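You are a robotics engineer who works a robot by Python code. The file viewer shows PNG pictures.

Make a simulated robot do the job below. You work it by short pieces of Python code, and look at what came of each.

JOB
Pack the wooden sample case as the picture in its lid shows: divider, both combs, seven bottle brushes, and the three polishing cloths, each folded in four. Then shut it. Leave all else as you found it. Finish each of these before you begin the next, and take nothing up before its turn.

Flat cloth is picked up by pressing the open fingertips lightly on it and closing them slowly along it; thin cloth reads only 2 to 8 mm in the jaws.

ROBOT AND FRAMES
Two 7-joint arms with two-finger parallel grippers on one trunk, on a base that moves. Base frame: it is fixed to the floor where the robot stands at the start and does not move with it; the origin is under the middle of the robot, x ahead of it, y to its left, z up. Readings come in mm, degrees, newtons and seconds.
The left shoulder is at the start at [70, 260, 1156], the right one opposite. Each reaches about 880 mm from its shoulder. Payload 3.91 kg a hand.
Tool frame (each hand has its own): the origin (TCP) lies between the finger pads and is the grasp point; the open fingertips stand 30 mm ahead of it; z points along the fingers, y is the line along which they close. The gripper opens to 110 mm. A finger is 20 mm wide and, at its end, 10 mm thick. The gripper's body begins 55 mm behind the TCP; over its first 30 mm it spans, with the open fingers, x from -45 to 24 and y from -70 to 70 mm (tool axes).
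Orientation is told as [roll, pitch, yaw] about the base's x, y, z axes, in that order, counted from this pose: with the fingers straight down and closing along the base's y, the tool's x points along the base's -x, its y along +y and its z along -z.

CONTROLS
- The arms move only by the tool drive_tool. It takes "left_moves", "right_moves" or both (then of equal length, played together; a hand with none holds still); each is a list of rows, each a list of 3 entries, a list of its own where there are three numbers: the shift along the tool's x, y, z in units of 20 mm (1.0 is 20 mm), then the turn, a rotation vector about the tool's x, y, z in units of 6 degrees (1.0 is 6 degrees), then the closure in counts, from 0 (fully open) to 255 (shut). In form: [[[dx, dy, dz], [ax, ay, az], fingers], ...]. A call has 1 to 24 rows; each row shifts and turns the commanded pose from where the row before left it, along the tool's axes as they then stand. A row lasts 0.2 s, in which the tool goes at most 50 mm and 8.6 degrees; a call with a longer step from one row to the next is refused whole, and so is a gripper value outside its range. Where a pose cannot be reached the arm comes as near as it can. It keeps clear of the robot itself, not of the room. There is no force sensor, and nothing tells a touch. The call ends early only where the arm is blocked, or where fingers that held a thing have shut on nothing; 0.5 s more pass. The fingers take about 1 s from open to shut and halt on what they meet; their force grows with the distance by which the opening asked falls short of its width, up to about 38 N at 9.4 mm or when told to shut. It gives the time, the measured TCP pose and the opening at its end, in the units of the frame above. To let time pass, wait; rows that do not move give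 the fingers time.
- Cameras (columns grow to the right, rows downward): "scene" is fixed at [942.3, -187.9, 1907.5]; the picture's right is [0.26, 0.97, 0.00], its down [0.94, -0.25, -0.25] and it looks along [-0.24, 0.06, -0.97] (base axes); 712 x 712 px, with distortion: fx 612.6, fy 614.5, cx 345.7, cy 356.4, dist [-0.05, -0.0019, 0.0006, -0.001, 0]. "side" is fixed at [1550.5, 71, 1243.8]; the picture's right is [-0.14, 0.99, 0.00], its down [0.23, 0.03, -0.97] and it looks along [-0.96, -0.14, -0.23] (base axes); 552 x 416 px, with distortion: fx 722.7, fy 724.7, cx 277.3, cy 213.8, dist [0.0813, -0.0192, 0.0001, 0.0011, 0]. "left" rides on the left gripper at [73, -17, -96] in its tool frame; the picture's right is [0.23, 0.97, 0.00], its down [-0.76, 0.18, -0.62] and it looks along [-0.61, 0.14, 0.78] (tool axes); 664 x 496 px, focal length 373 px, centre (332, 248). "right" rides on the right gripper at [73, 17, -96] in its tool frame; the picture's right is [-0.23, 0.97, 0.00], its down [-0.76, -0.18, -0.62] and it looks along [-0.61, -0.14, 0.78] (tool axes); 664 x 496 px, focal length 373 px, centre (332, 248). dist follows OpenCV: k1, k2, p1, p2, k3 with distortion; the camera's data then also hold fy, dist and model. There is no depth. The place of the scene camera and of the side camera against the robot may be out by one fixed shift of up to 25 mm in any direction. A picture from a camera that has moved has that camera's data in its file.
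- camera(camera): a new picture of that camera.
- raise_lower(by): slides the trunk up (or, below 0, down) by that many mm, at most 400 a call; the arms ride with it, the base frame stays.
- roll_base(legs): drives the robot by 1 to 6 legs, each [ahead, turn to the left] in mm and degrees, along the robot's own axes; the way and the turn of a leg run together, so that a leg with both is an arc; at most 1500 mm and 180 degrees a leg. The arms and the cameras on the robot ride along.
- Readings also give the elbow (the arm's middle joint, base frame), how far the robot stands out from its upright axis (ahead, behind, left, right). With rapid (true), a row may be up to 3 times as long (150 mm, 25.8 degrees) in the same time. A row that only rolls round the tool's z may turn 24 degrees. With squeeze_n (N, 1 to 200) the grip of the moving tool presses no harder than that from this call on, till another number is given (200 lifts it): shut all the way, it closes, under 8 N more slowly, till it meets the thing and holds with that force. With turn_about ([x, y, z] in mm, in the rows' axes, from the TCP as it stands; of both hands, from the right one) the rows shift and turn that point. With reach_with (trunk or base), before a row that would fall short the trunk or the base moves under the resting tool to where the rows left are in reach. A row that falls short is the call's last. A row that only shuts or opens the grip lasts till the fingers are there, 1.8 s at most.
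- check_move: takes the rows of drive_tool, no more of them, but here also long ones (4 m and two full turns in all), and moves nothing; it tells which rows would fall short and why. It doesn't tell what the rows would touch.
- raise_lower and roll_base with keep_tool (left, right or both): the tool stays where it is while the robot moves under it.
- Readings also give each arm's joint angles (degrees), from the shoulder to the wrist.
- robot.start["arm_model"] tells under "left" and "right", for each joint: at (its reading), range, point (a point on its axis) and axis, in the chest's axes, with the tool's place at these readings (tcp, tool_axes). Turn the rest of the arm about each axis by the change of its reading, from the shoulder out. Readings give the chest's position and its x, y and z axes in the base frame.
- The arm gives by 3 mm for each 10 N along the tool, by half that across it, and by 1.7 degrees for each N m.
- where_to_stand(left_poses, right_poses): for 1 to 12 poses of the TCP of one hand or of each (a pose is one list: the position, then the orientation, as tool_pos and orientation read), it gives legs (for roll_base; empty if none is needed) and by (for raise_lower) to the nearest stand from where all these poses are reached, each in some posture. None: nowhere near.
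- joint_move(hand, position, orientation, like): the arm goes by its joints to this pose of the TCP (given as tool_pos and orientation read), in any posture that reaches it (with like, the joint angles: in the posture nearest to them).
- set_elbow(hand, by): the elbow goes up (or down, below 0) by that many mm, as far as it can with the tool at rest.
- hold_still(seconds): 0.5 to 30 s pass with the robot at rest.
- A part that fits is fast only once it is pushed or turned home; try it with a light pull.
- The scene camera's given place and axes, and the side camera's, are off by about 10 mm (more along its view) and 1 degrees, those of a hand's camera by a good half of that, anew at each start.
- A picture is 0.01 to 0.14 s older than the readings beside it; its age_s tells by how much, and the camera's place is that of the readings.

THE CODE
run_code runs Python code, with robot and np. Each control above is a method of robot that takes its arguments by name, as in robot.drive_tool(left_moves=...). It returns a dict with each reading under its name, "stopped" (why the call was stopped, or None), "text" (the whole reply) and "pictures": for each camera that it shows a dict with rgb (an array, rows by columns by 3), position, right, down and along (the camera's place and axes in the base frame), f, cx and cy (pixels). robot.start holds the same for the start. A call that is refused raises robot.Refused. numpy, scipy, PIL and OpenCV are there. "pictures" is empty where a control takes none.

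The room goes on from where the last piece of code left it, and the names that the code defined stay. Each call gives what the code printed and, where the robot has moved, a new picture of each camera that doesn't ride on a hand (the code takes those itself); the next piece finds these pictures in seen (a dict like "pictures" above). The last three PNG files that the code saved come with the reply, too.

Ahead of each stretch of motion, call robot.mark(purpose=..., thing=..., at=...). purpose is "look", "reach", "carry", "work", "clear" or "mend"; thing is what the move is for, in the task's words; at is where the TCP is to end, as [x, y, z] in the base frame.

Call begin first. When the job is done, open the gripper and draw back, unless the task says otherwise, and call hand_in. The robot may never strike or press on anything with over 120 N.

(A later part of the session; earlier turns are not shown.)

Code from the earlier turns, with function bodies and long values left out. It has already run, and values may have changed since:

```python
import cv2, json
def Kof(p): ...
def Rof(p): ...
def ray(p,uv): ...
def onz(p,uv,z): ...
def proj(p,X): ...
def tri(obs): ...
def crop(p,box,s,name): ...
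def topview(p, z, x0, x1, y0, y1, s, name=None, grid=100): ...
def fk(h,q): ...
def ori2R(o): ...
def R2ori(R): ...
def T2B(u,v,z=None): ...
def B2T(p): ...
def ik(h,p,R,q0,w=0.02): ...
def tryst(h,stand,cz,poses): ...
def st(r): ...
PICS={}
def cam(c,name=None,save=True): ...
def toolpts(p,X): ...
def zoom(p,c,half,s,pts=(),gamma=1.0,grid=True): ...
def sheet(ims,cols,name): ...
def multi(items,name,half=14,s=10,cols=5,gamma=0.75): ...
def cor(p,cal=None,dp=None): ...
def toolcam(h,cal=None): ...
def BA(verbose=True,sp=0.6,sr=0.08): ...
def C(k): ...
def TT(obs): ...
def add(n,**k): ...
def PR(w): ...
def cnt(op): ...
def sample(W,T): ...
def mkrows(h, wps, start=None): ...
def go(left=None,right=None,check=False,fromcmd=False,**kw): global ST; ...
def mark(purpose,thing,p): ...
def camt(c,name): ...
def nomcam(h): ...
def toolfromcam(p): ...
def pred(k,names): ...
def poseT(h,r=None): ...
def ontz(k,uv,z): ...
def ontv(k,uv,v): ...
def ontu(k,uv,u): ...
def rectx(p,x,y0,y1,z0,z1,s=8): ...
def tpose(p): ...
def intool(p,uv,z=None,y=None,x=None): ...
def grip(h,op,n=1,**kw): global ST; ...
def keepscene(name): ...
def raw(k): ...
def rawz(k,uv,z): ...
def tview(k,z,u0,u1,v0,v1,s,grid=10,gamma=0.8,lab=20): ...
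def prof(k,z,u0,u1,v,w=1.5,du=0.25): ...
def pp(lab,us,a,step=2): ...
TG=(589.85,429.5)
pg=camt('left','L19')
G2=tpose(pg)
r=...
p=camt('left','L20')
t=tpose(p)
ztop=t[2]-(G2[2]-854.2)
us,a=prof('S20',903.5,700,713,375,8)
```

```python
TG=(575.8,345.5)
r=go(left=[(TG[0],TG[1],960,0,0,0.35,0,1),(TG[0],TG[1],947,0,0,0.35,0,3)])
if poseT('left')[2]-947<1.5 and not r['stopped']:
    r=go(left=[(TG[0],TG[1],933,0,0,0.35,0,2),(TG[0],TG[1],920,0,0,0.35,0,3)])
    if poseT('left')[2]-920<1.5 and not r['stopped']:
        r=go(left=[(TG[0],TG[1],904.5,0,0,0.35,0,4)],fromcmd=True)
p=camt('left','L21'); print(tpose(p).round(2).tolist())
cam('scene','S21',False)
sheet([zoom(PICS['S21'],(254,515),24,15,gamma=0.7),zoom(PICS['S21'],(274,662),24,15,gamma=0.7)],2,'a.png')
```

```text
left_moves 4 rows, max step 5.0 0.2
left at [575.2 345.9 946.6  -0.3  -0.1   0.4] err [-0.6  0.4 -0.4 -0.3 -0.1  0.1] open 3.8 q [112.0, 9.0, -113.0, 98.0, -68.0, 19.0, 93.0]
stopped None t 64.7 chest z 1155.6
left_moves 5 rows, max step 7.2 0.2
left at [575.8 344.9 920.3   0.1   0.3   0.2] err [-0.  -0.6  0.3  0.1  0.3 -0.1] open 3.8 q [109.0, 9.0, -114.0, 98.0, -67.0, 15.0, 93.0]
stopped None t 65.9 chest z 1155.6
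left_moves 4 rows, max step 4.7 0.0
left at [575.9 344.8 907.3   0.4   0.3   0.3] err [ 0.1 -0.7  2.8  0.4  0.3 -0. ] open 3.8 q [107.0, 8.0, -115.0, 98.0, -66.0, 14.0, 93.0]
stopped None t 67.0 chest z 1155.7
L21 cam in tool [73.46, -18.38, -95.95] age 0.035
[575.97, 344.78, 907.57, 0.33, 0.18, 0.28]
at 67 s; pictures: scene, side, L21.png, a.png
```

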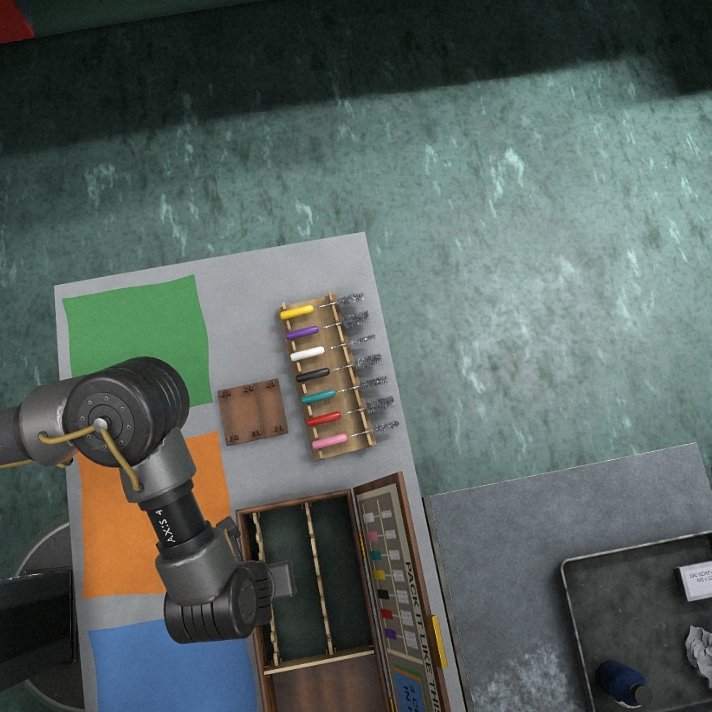

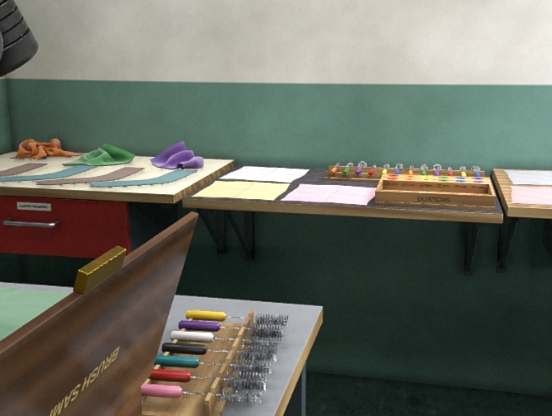

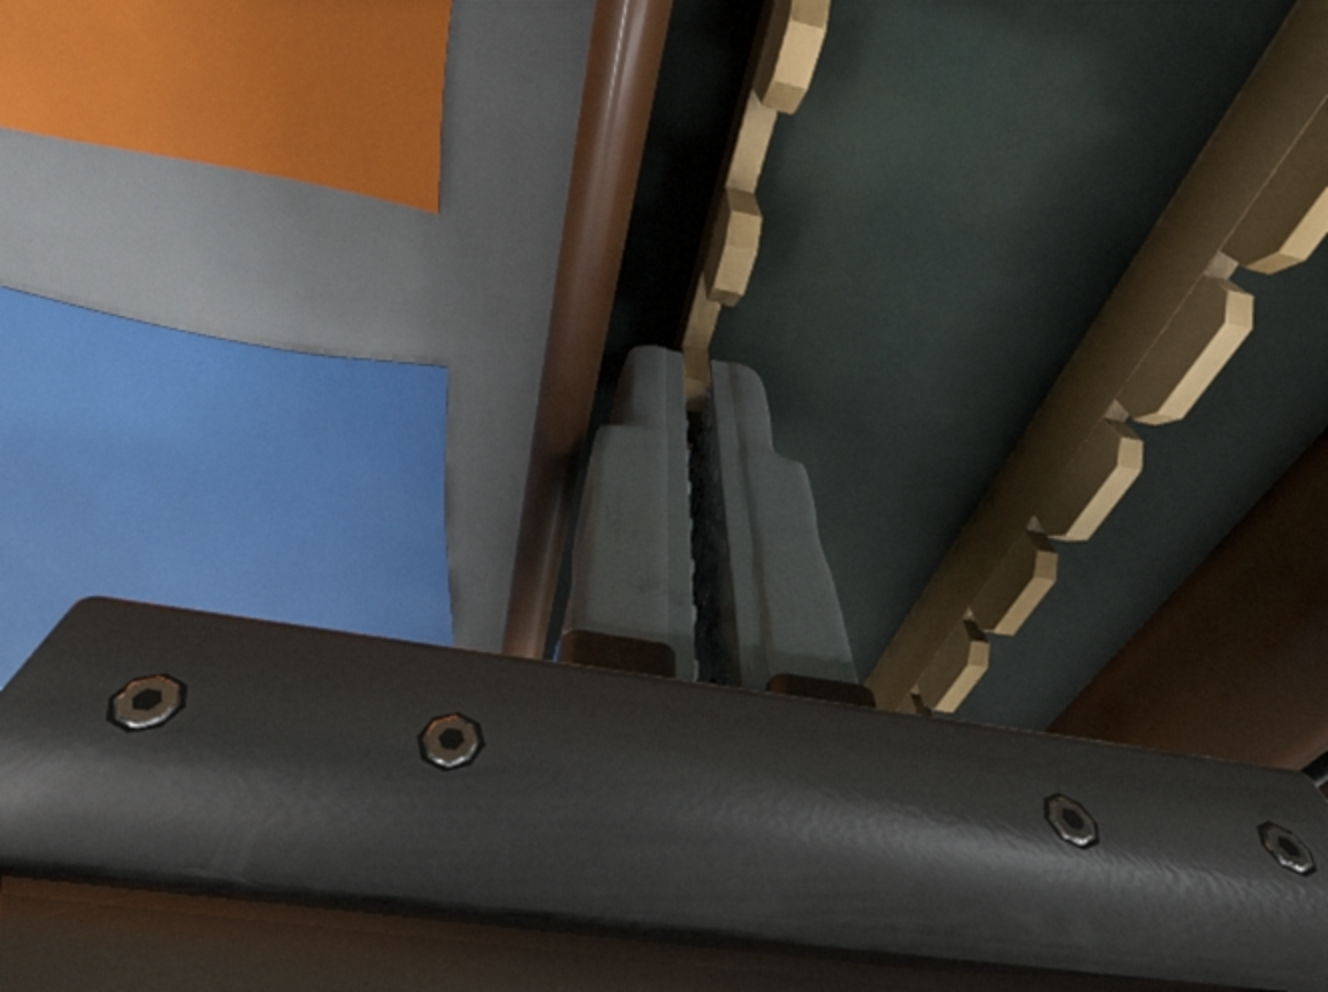

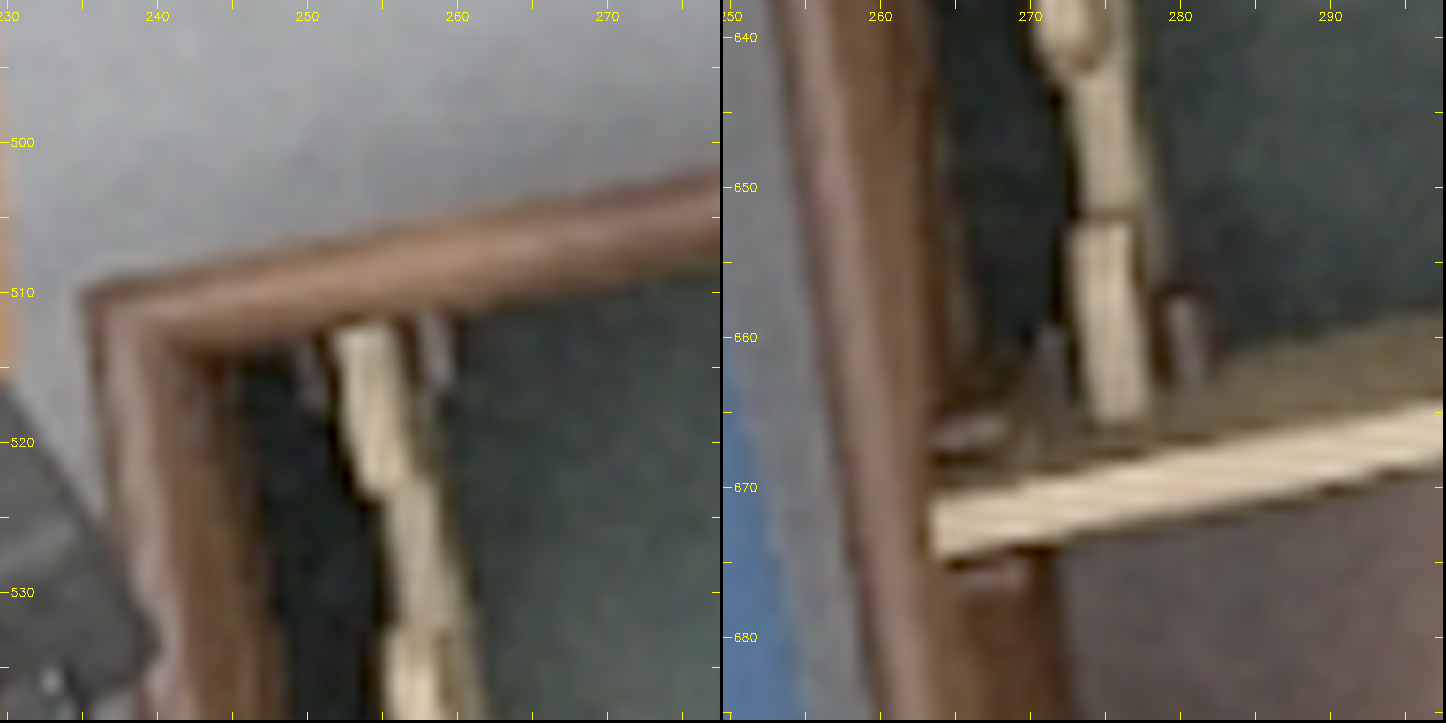

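```python
sheet([tview(k,846,110,420,420,620,4.4) for k in ('L2','S21')],1,'a.png')
sheet([tview(k,846,200,420,420,620,3.2) for k in ('L3','L6','L18','L4')],2,'b.png')
```

```text
at 67 s; pictures: a.png, b.png
```

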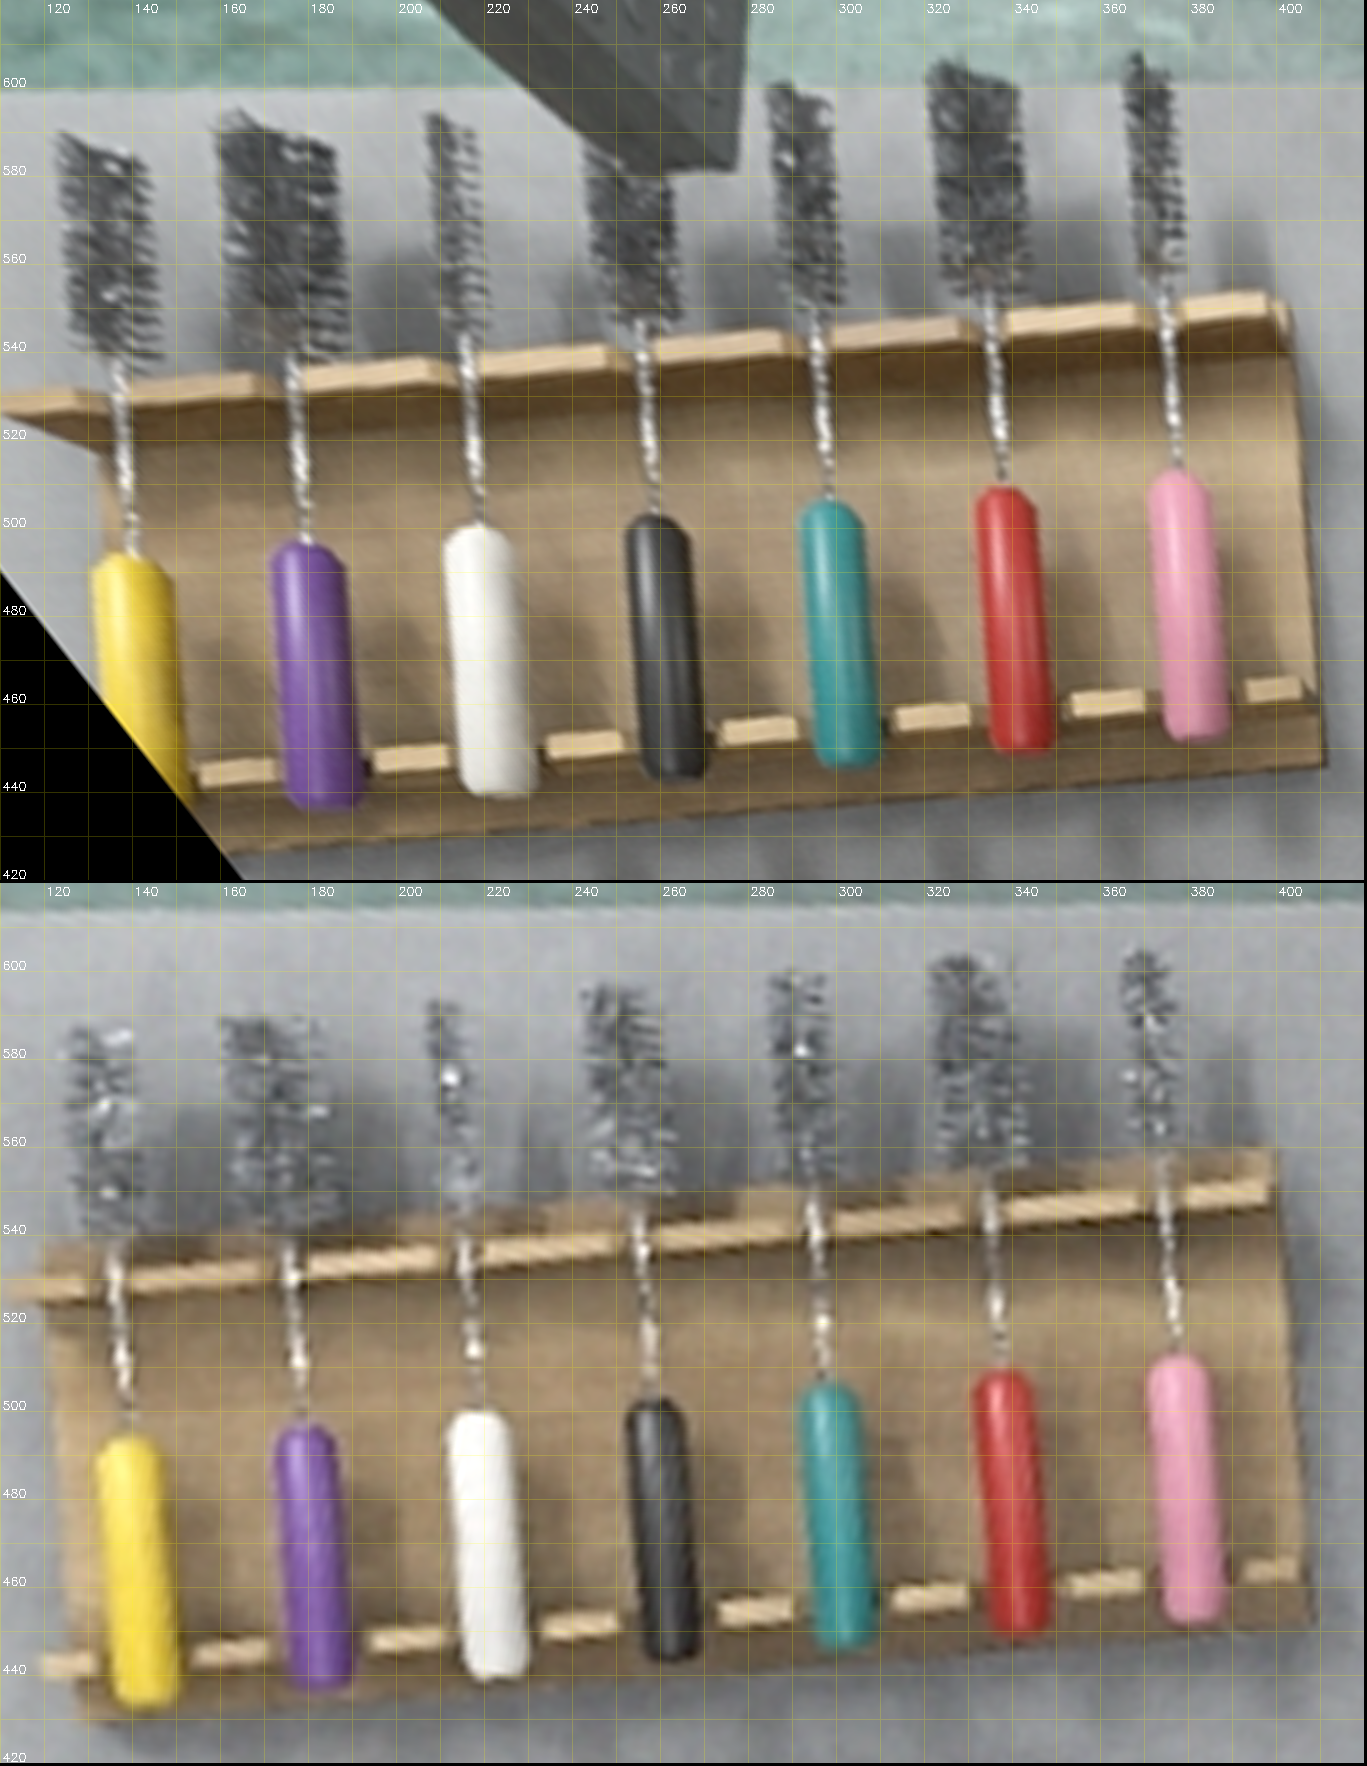

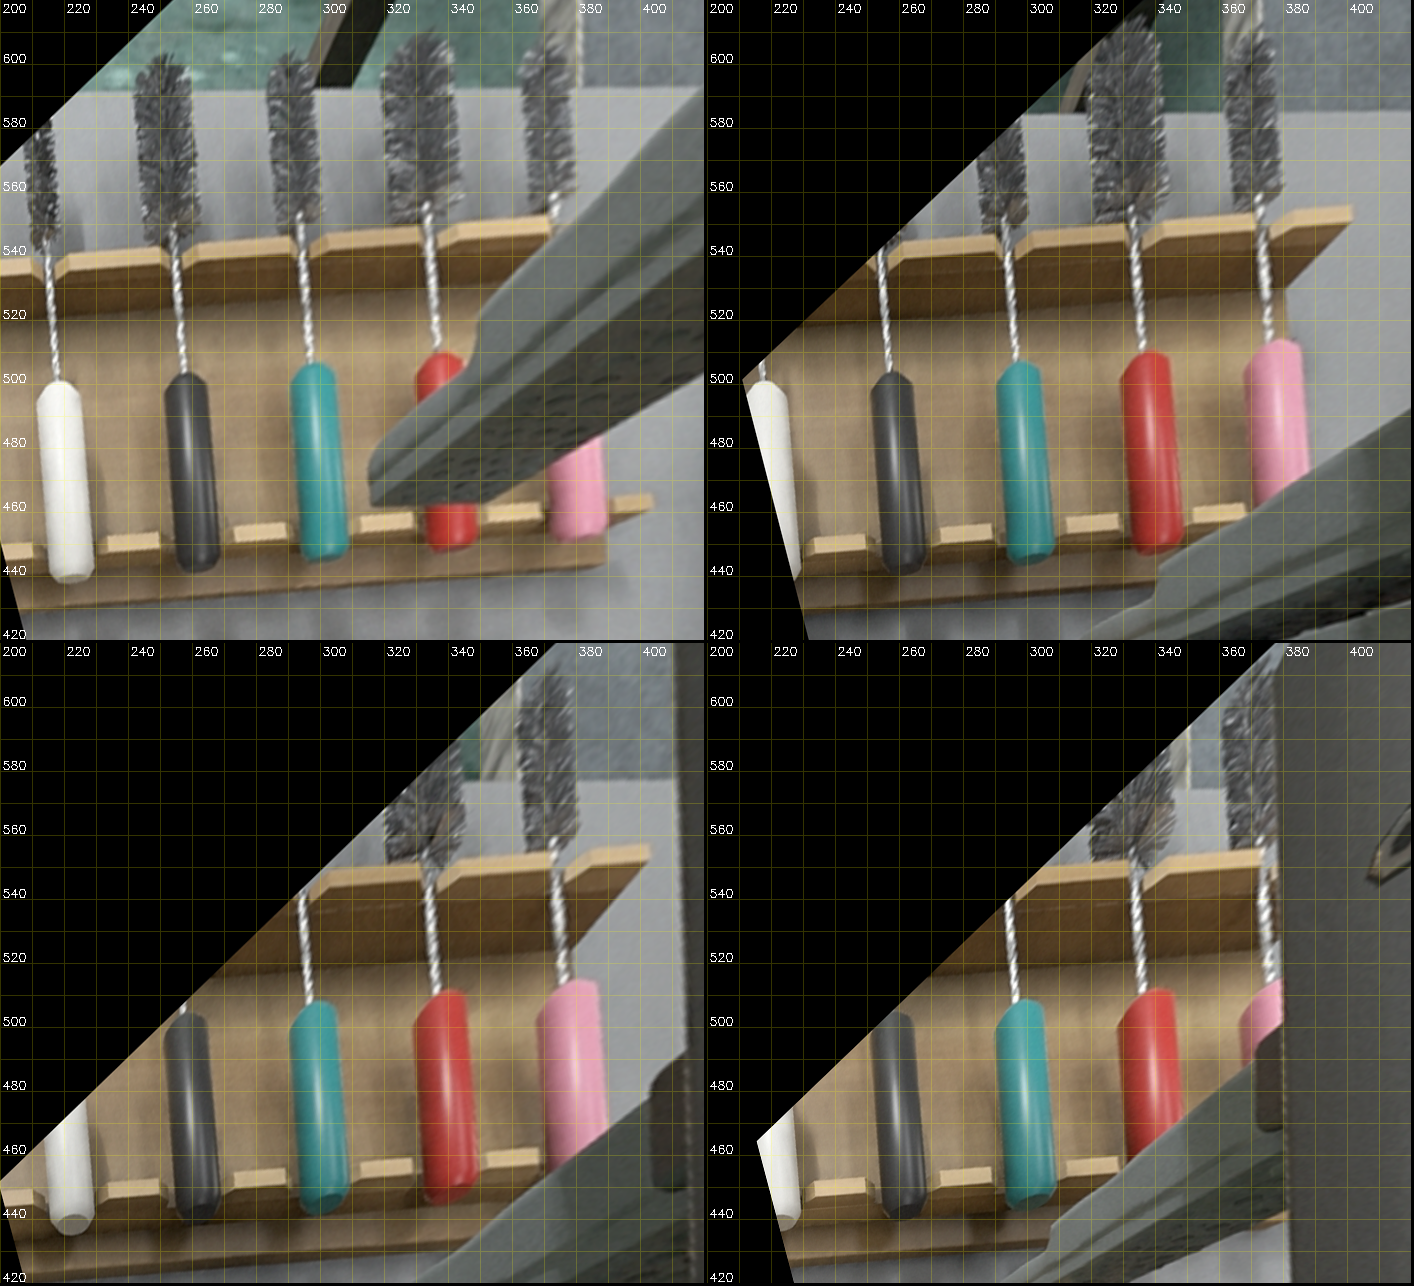

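```python
BR={'yellow':(141.2,463.5),'purple':(180.8,466.7),'white':(220.5,470.0),'black':(260.2,473.0),'teal':(300.0,476.0),'red':(339.6,479.3),'pink':(379.4,482.4)}
ORDER=['white','pink','teal','yellow','black','red','purple']
ra=np.radians(4.4)
def bgrip(n): return np.array(BR[n])+10*np.array([-np.sin(ra),np.cos(ra)])
for yw in (-90,90):
    g=bgrip('yellow'); g2=bgrip('pink')
    print(yw); go(left=[(575,347,960,0,0,0,20,1),(*g,930,0,0,yw+4.4,20,4),(*g,869.5,0,0,yw+4.4,20,1),(*g,955,0,0,yw+4.4,20,1),(678,376,955,0,0,yw+.3,20,5),(678,376,903,0,0,yw+.3,20,1),(678,376,955,0,0,yw+.3,20,1),(*g2,940,0,0,yw+4.4,20,3),(*g2,869.5,0,0,yw+4.4,20,1),(501,375,955,0,0,yw+.3,20,2),(501,375,903,0,0,yw+.3,20,1)],check=True)
```

```text
-90
left_moves 21 rows, max step 161.7 29.4
every row is in reach
90
left_moves 21 rows, max step 161.7 32.4
every row is in reach
at 67 s; pictures: scene, side
```

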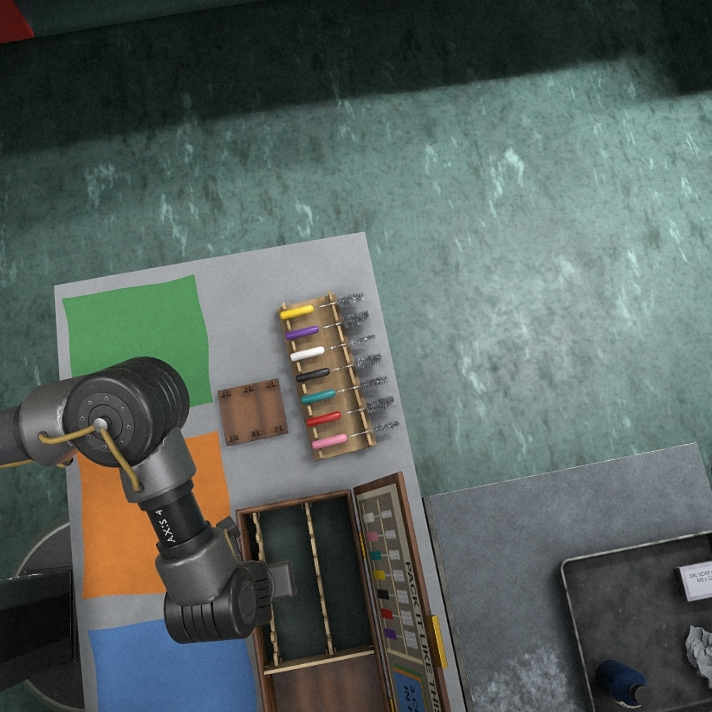

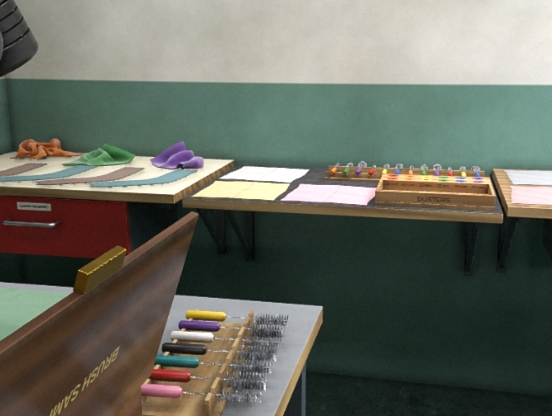

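```python
mark('clear','comb with wide notches',(560,355,955))
r=go(left=[(TG[0],346.3,907.5,0,0,0.35,9.5,1),(TG[0],346.6,908,0,0,0.35,9.5,1),(TG[0],347,930,0,0,0.35,9.5,2),(556,357,958,0,0,-5,16,2)],fromcmd=True)
p=camt('left','L22')
g=bgrip('white'); YP=-85.6
mark('reach','white bottle brush',(*g,869.5))
r=go(left=[(390,405,965,0,0,-45,26,6),(250,470,940,0,0,-80,26,5),(*g,905,0,0,YP,26,3)],fromcmd=True)
p=camt('left','L23'); print(tpose(p).round(2).tolist()); cam('scene','S23',False)
sheet([tview('S23',888,460,720,320,450,5.4),tview('L22',888,460,720,320,450,5.4)],1,'a.png')
```

```text
left_moves 6 rows, max step 18.6 2.9
left at [555.8 356.7 959.    0.3   0.1  -5. ] err [-0.2 -0.3  1.   0.3  0.1  0. ] open 15.5 q [114.0, 11.0, -115.0, 98.0, -67.0, 20.0, 85.0]
stopped None t 68.7 chest z 1155.3
L22 cam in tool [73.23, -18.38, -95.87] age 0.037
left_moves 14 rows, max step 36.0 8.3
left at [219.6 479.4 907.3  -0.5   0.  -85.4] err [-0.2 -0.6  2.4 -0.5  0.   0.2] open 26.5 q [108.0, 35.0, -132.0, 64.0, -67.0, 26.0, -52.0]
stopped None t 72.0 chest z 1154.9
L23 cam in tool [71.17, -17.76, -95.85] age 0.041
[219.62, 479.23, 907.38, -0.41, 0.0, -85.44]
at 72 s; pictures: scene, side, L22.png, L23.png, a.png
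```

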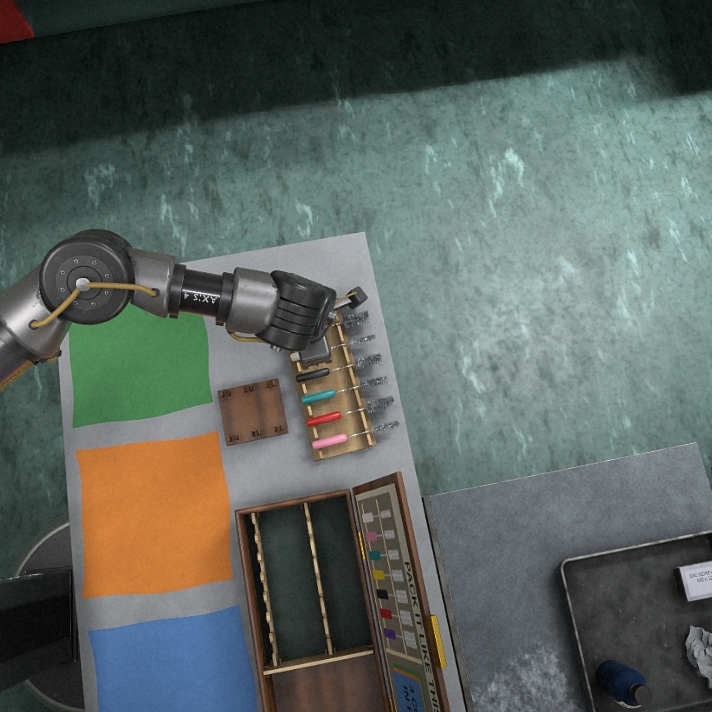

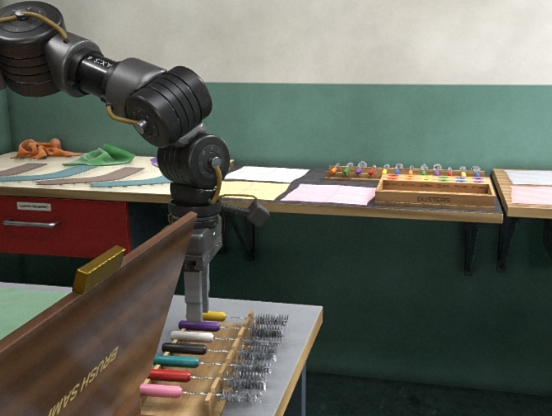

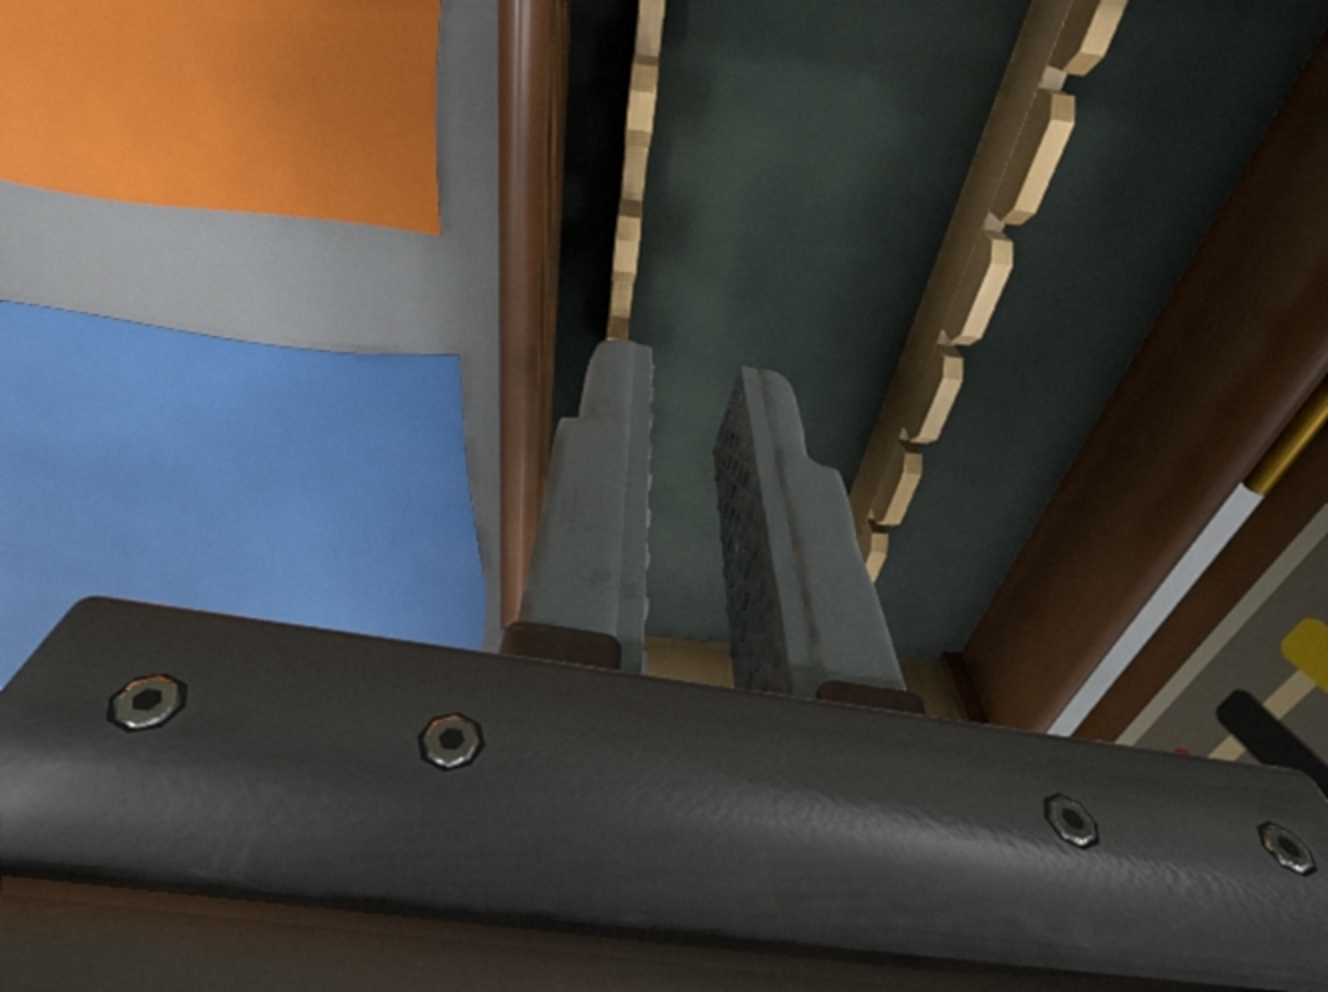

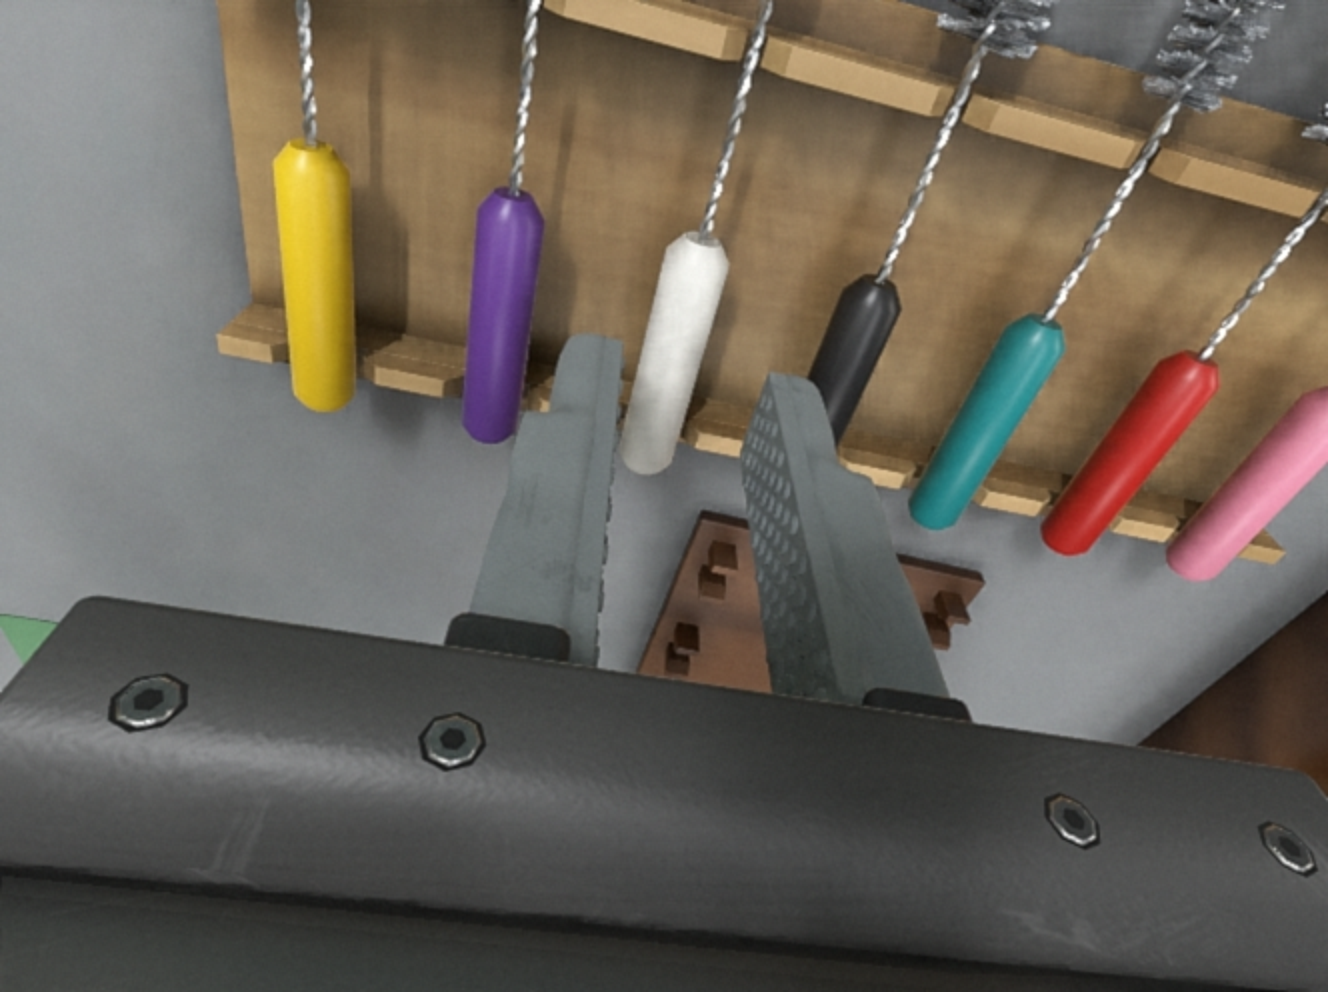

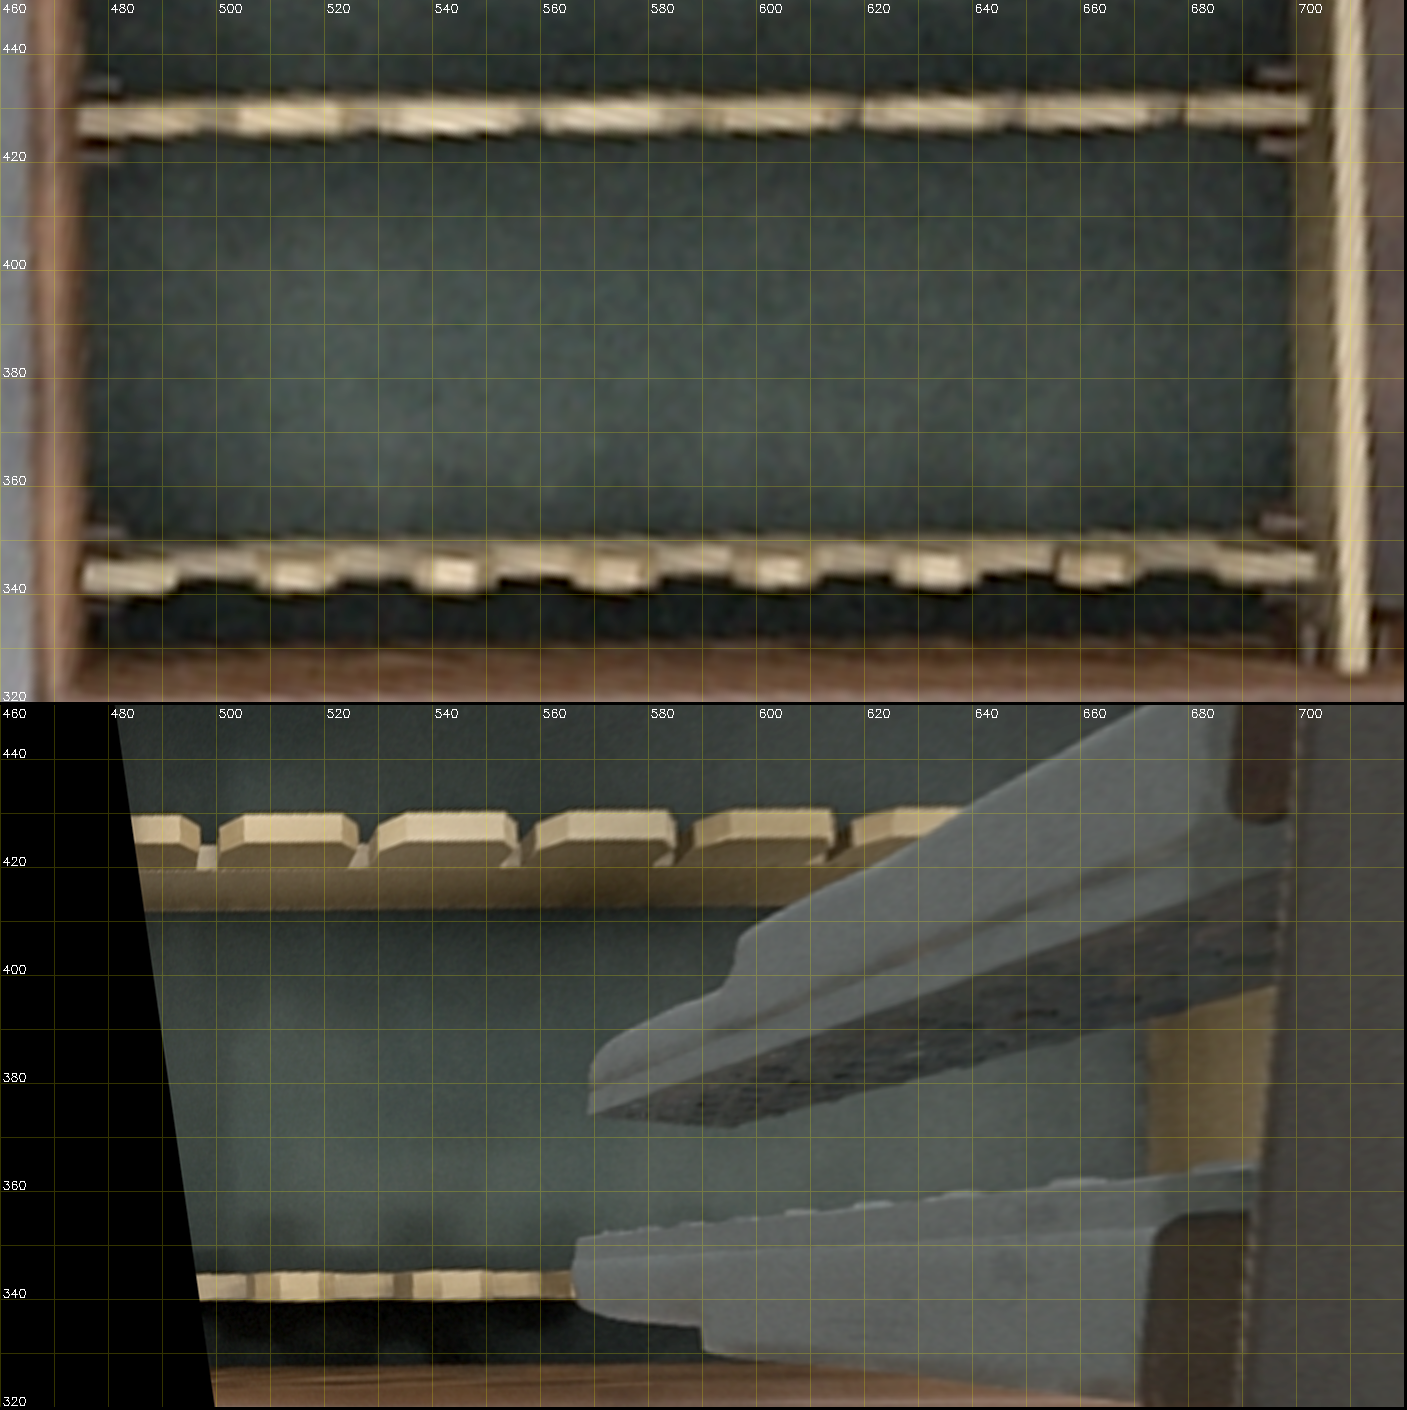

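```python
sheet([tview('L23',846,110,420,420,560,4.4)],1,'a.png')
def shift(k1,k2,box):
    a=cv2.cvtColor(PICS[k1]['rgb'],cv2.COLOR_RGB2GRAY).astype(np.float32)[box[1]:box[3],box[0]:box[2]]
    b=cv2.cvtColor(PICS[k2]['rgb'],cv2.COLOR_RGB2GRAY).astype(np.float32)[box[1]:box[3],box[0]:box[2]]
    w=np.eye(2,3,dtype=np.float32); cc,w=cv2.findTransformECC(a,b,w,cv2.MOTION_TRANSLATION); return w[:,2].round(2).tolist(),round(cc,3)
for k in ('S18','S21','S23'): print(k,shift('S',k,(335,465,410,530)),shift('S',k,(380,600,455,700)))
```

```text
S18 ([0.10999999940395355, 0.029999999329447746], 0.997) ([0.03999999910593033, -0.03999999910593033], 0.995)
S21 ([0.20000000298023224, -0.029999999329447746], 0.984) ([0.03999999910593033, -0.07000000029802322], 0.991)
S23 ([-0.8700000047683716, -0.019999999552965164], 0.998) ([-0.5699999928474426, -0.1599999964237213], 0.988)
at 72 s; pictures: a.png
```

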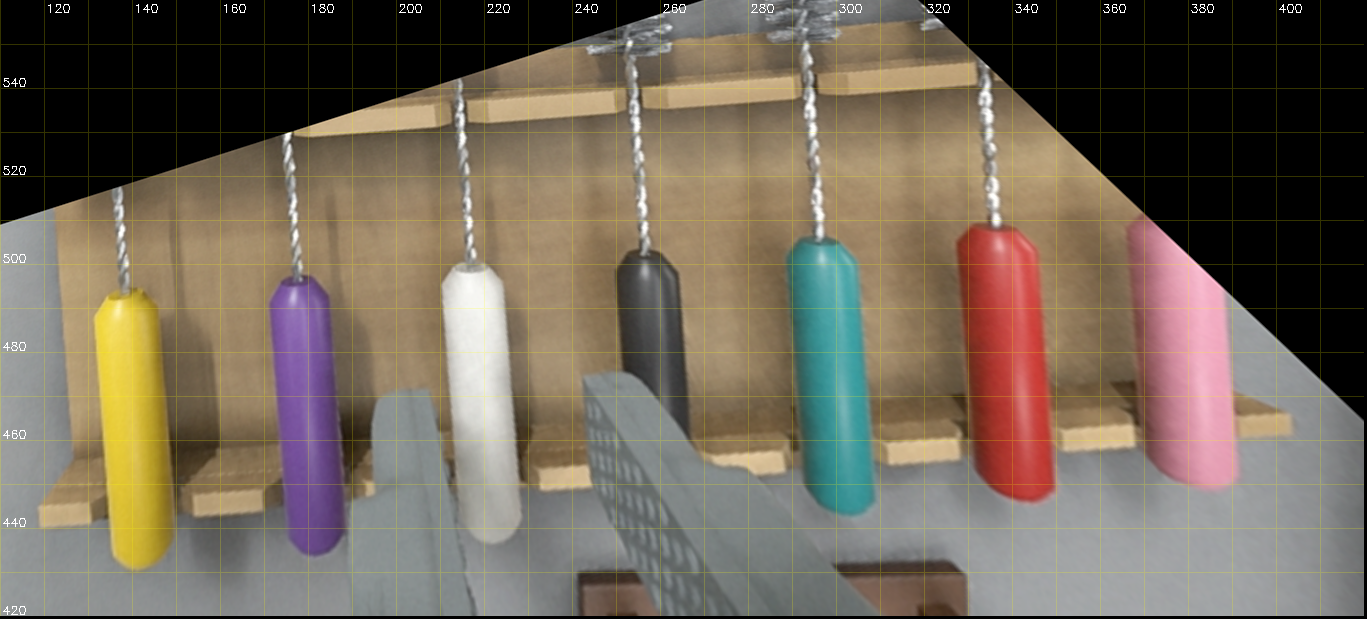

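```python
def notch(k): return np.array([588.4+29.55*(k-3),374.6+0.006*29.55*(k-3)])
OFF=np.array([-1.4,0.0]); YC=-89.6
g=bgrip('white')+OFF
r=go(left=[(*g,869.5,0,0,YP,26,3)])
grip('left',8)
pg=camt('left','L24'); print(tpose(pg).round(2).tolist())
n=notch(0)+OFF
mark('carry','white bottle brush',(*n,903.5))
r=go(left=[(*g,895,0,0,YP,8,2),(g[0]+30,g[1]-35,945,0,0,YP-1,8,3),(400,388,957,0,0,YC+1,8,5),(n[0]-8,n[1],952,0,0,YC,8,4),(*n,925,0,0,YC,8,3)],fromcmd=True)
p=camt('left','L25'); print(tpose(p).round(2).tolist()); cam('scene','S25',False)
t=tpose(p)
sheet([tview('L25',888,465,565,330,450,6,5,lab=10),tview('L25',t[2]-23.5,465,565,330,450,6,5,lab=10)],2,'a.png')
```

```text
left_moves 3 rows, max step 15.4 0.2
left at [218.3 480.9 869.   -0.   -0.1 -85.9] err [-0.   0.9 -0.5 -0.  -0.1 -0.3] open 26.5 q [102.0, 35.0, -128.0, 61.0, -67.0, 23.0, -55.0]
stopped None t 73.0 chest z 1154.5
left open 12.8 [218.1 480.  868.8   0.1   0.4 -85.9] None
L24 cam in tool [71.19, -17.87, -96.04] age 0.043
[218.12, 479.73, 869.13, 0.22, 0.34, -85.91]
left_moves 17 rows, max step 37.6 0.4
left at [497.7 373.8 925.    0.2   0.1 -89.9] err [-0.6 -0.2  0.   0.2  0.1 -0.3] open 12.8 q [109.0, 19.0, -114.0, 98.0, -70.0, 15.0, -8.0]
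stopped None t 77.7 chest z 1154.3
L25 cam in tool [71.14, -17.82, -95.94] age 0.047
[497.67, 373.56, 925.26, 0.3, 0.03, -89.91]
at 78 s; pictures: scene, side, L24.png, L25.png, a.png
```

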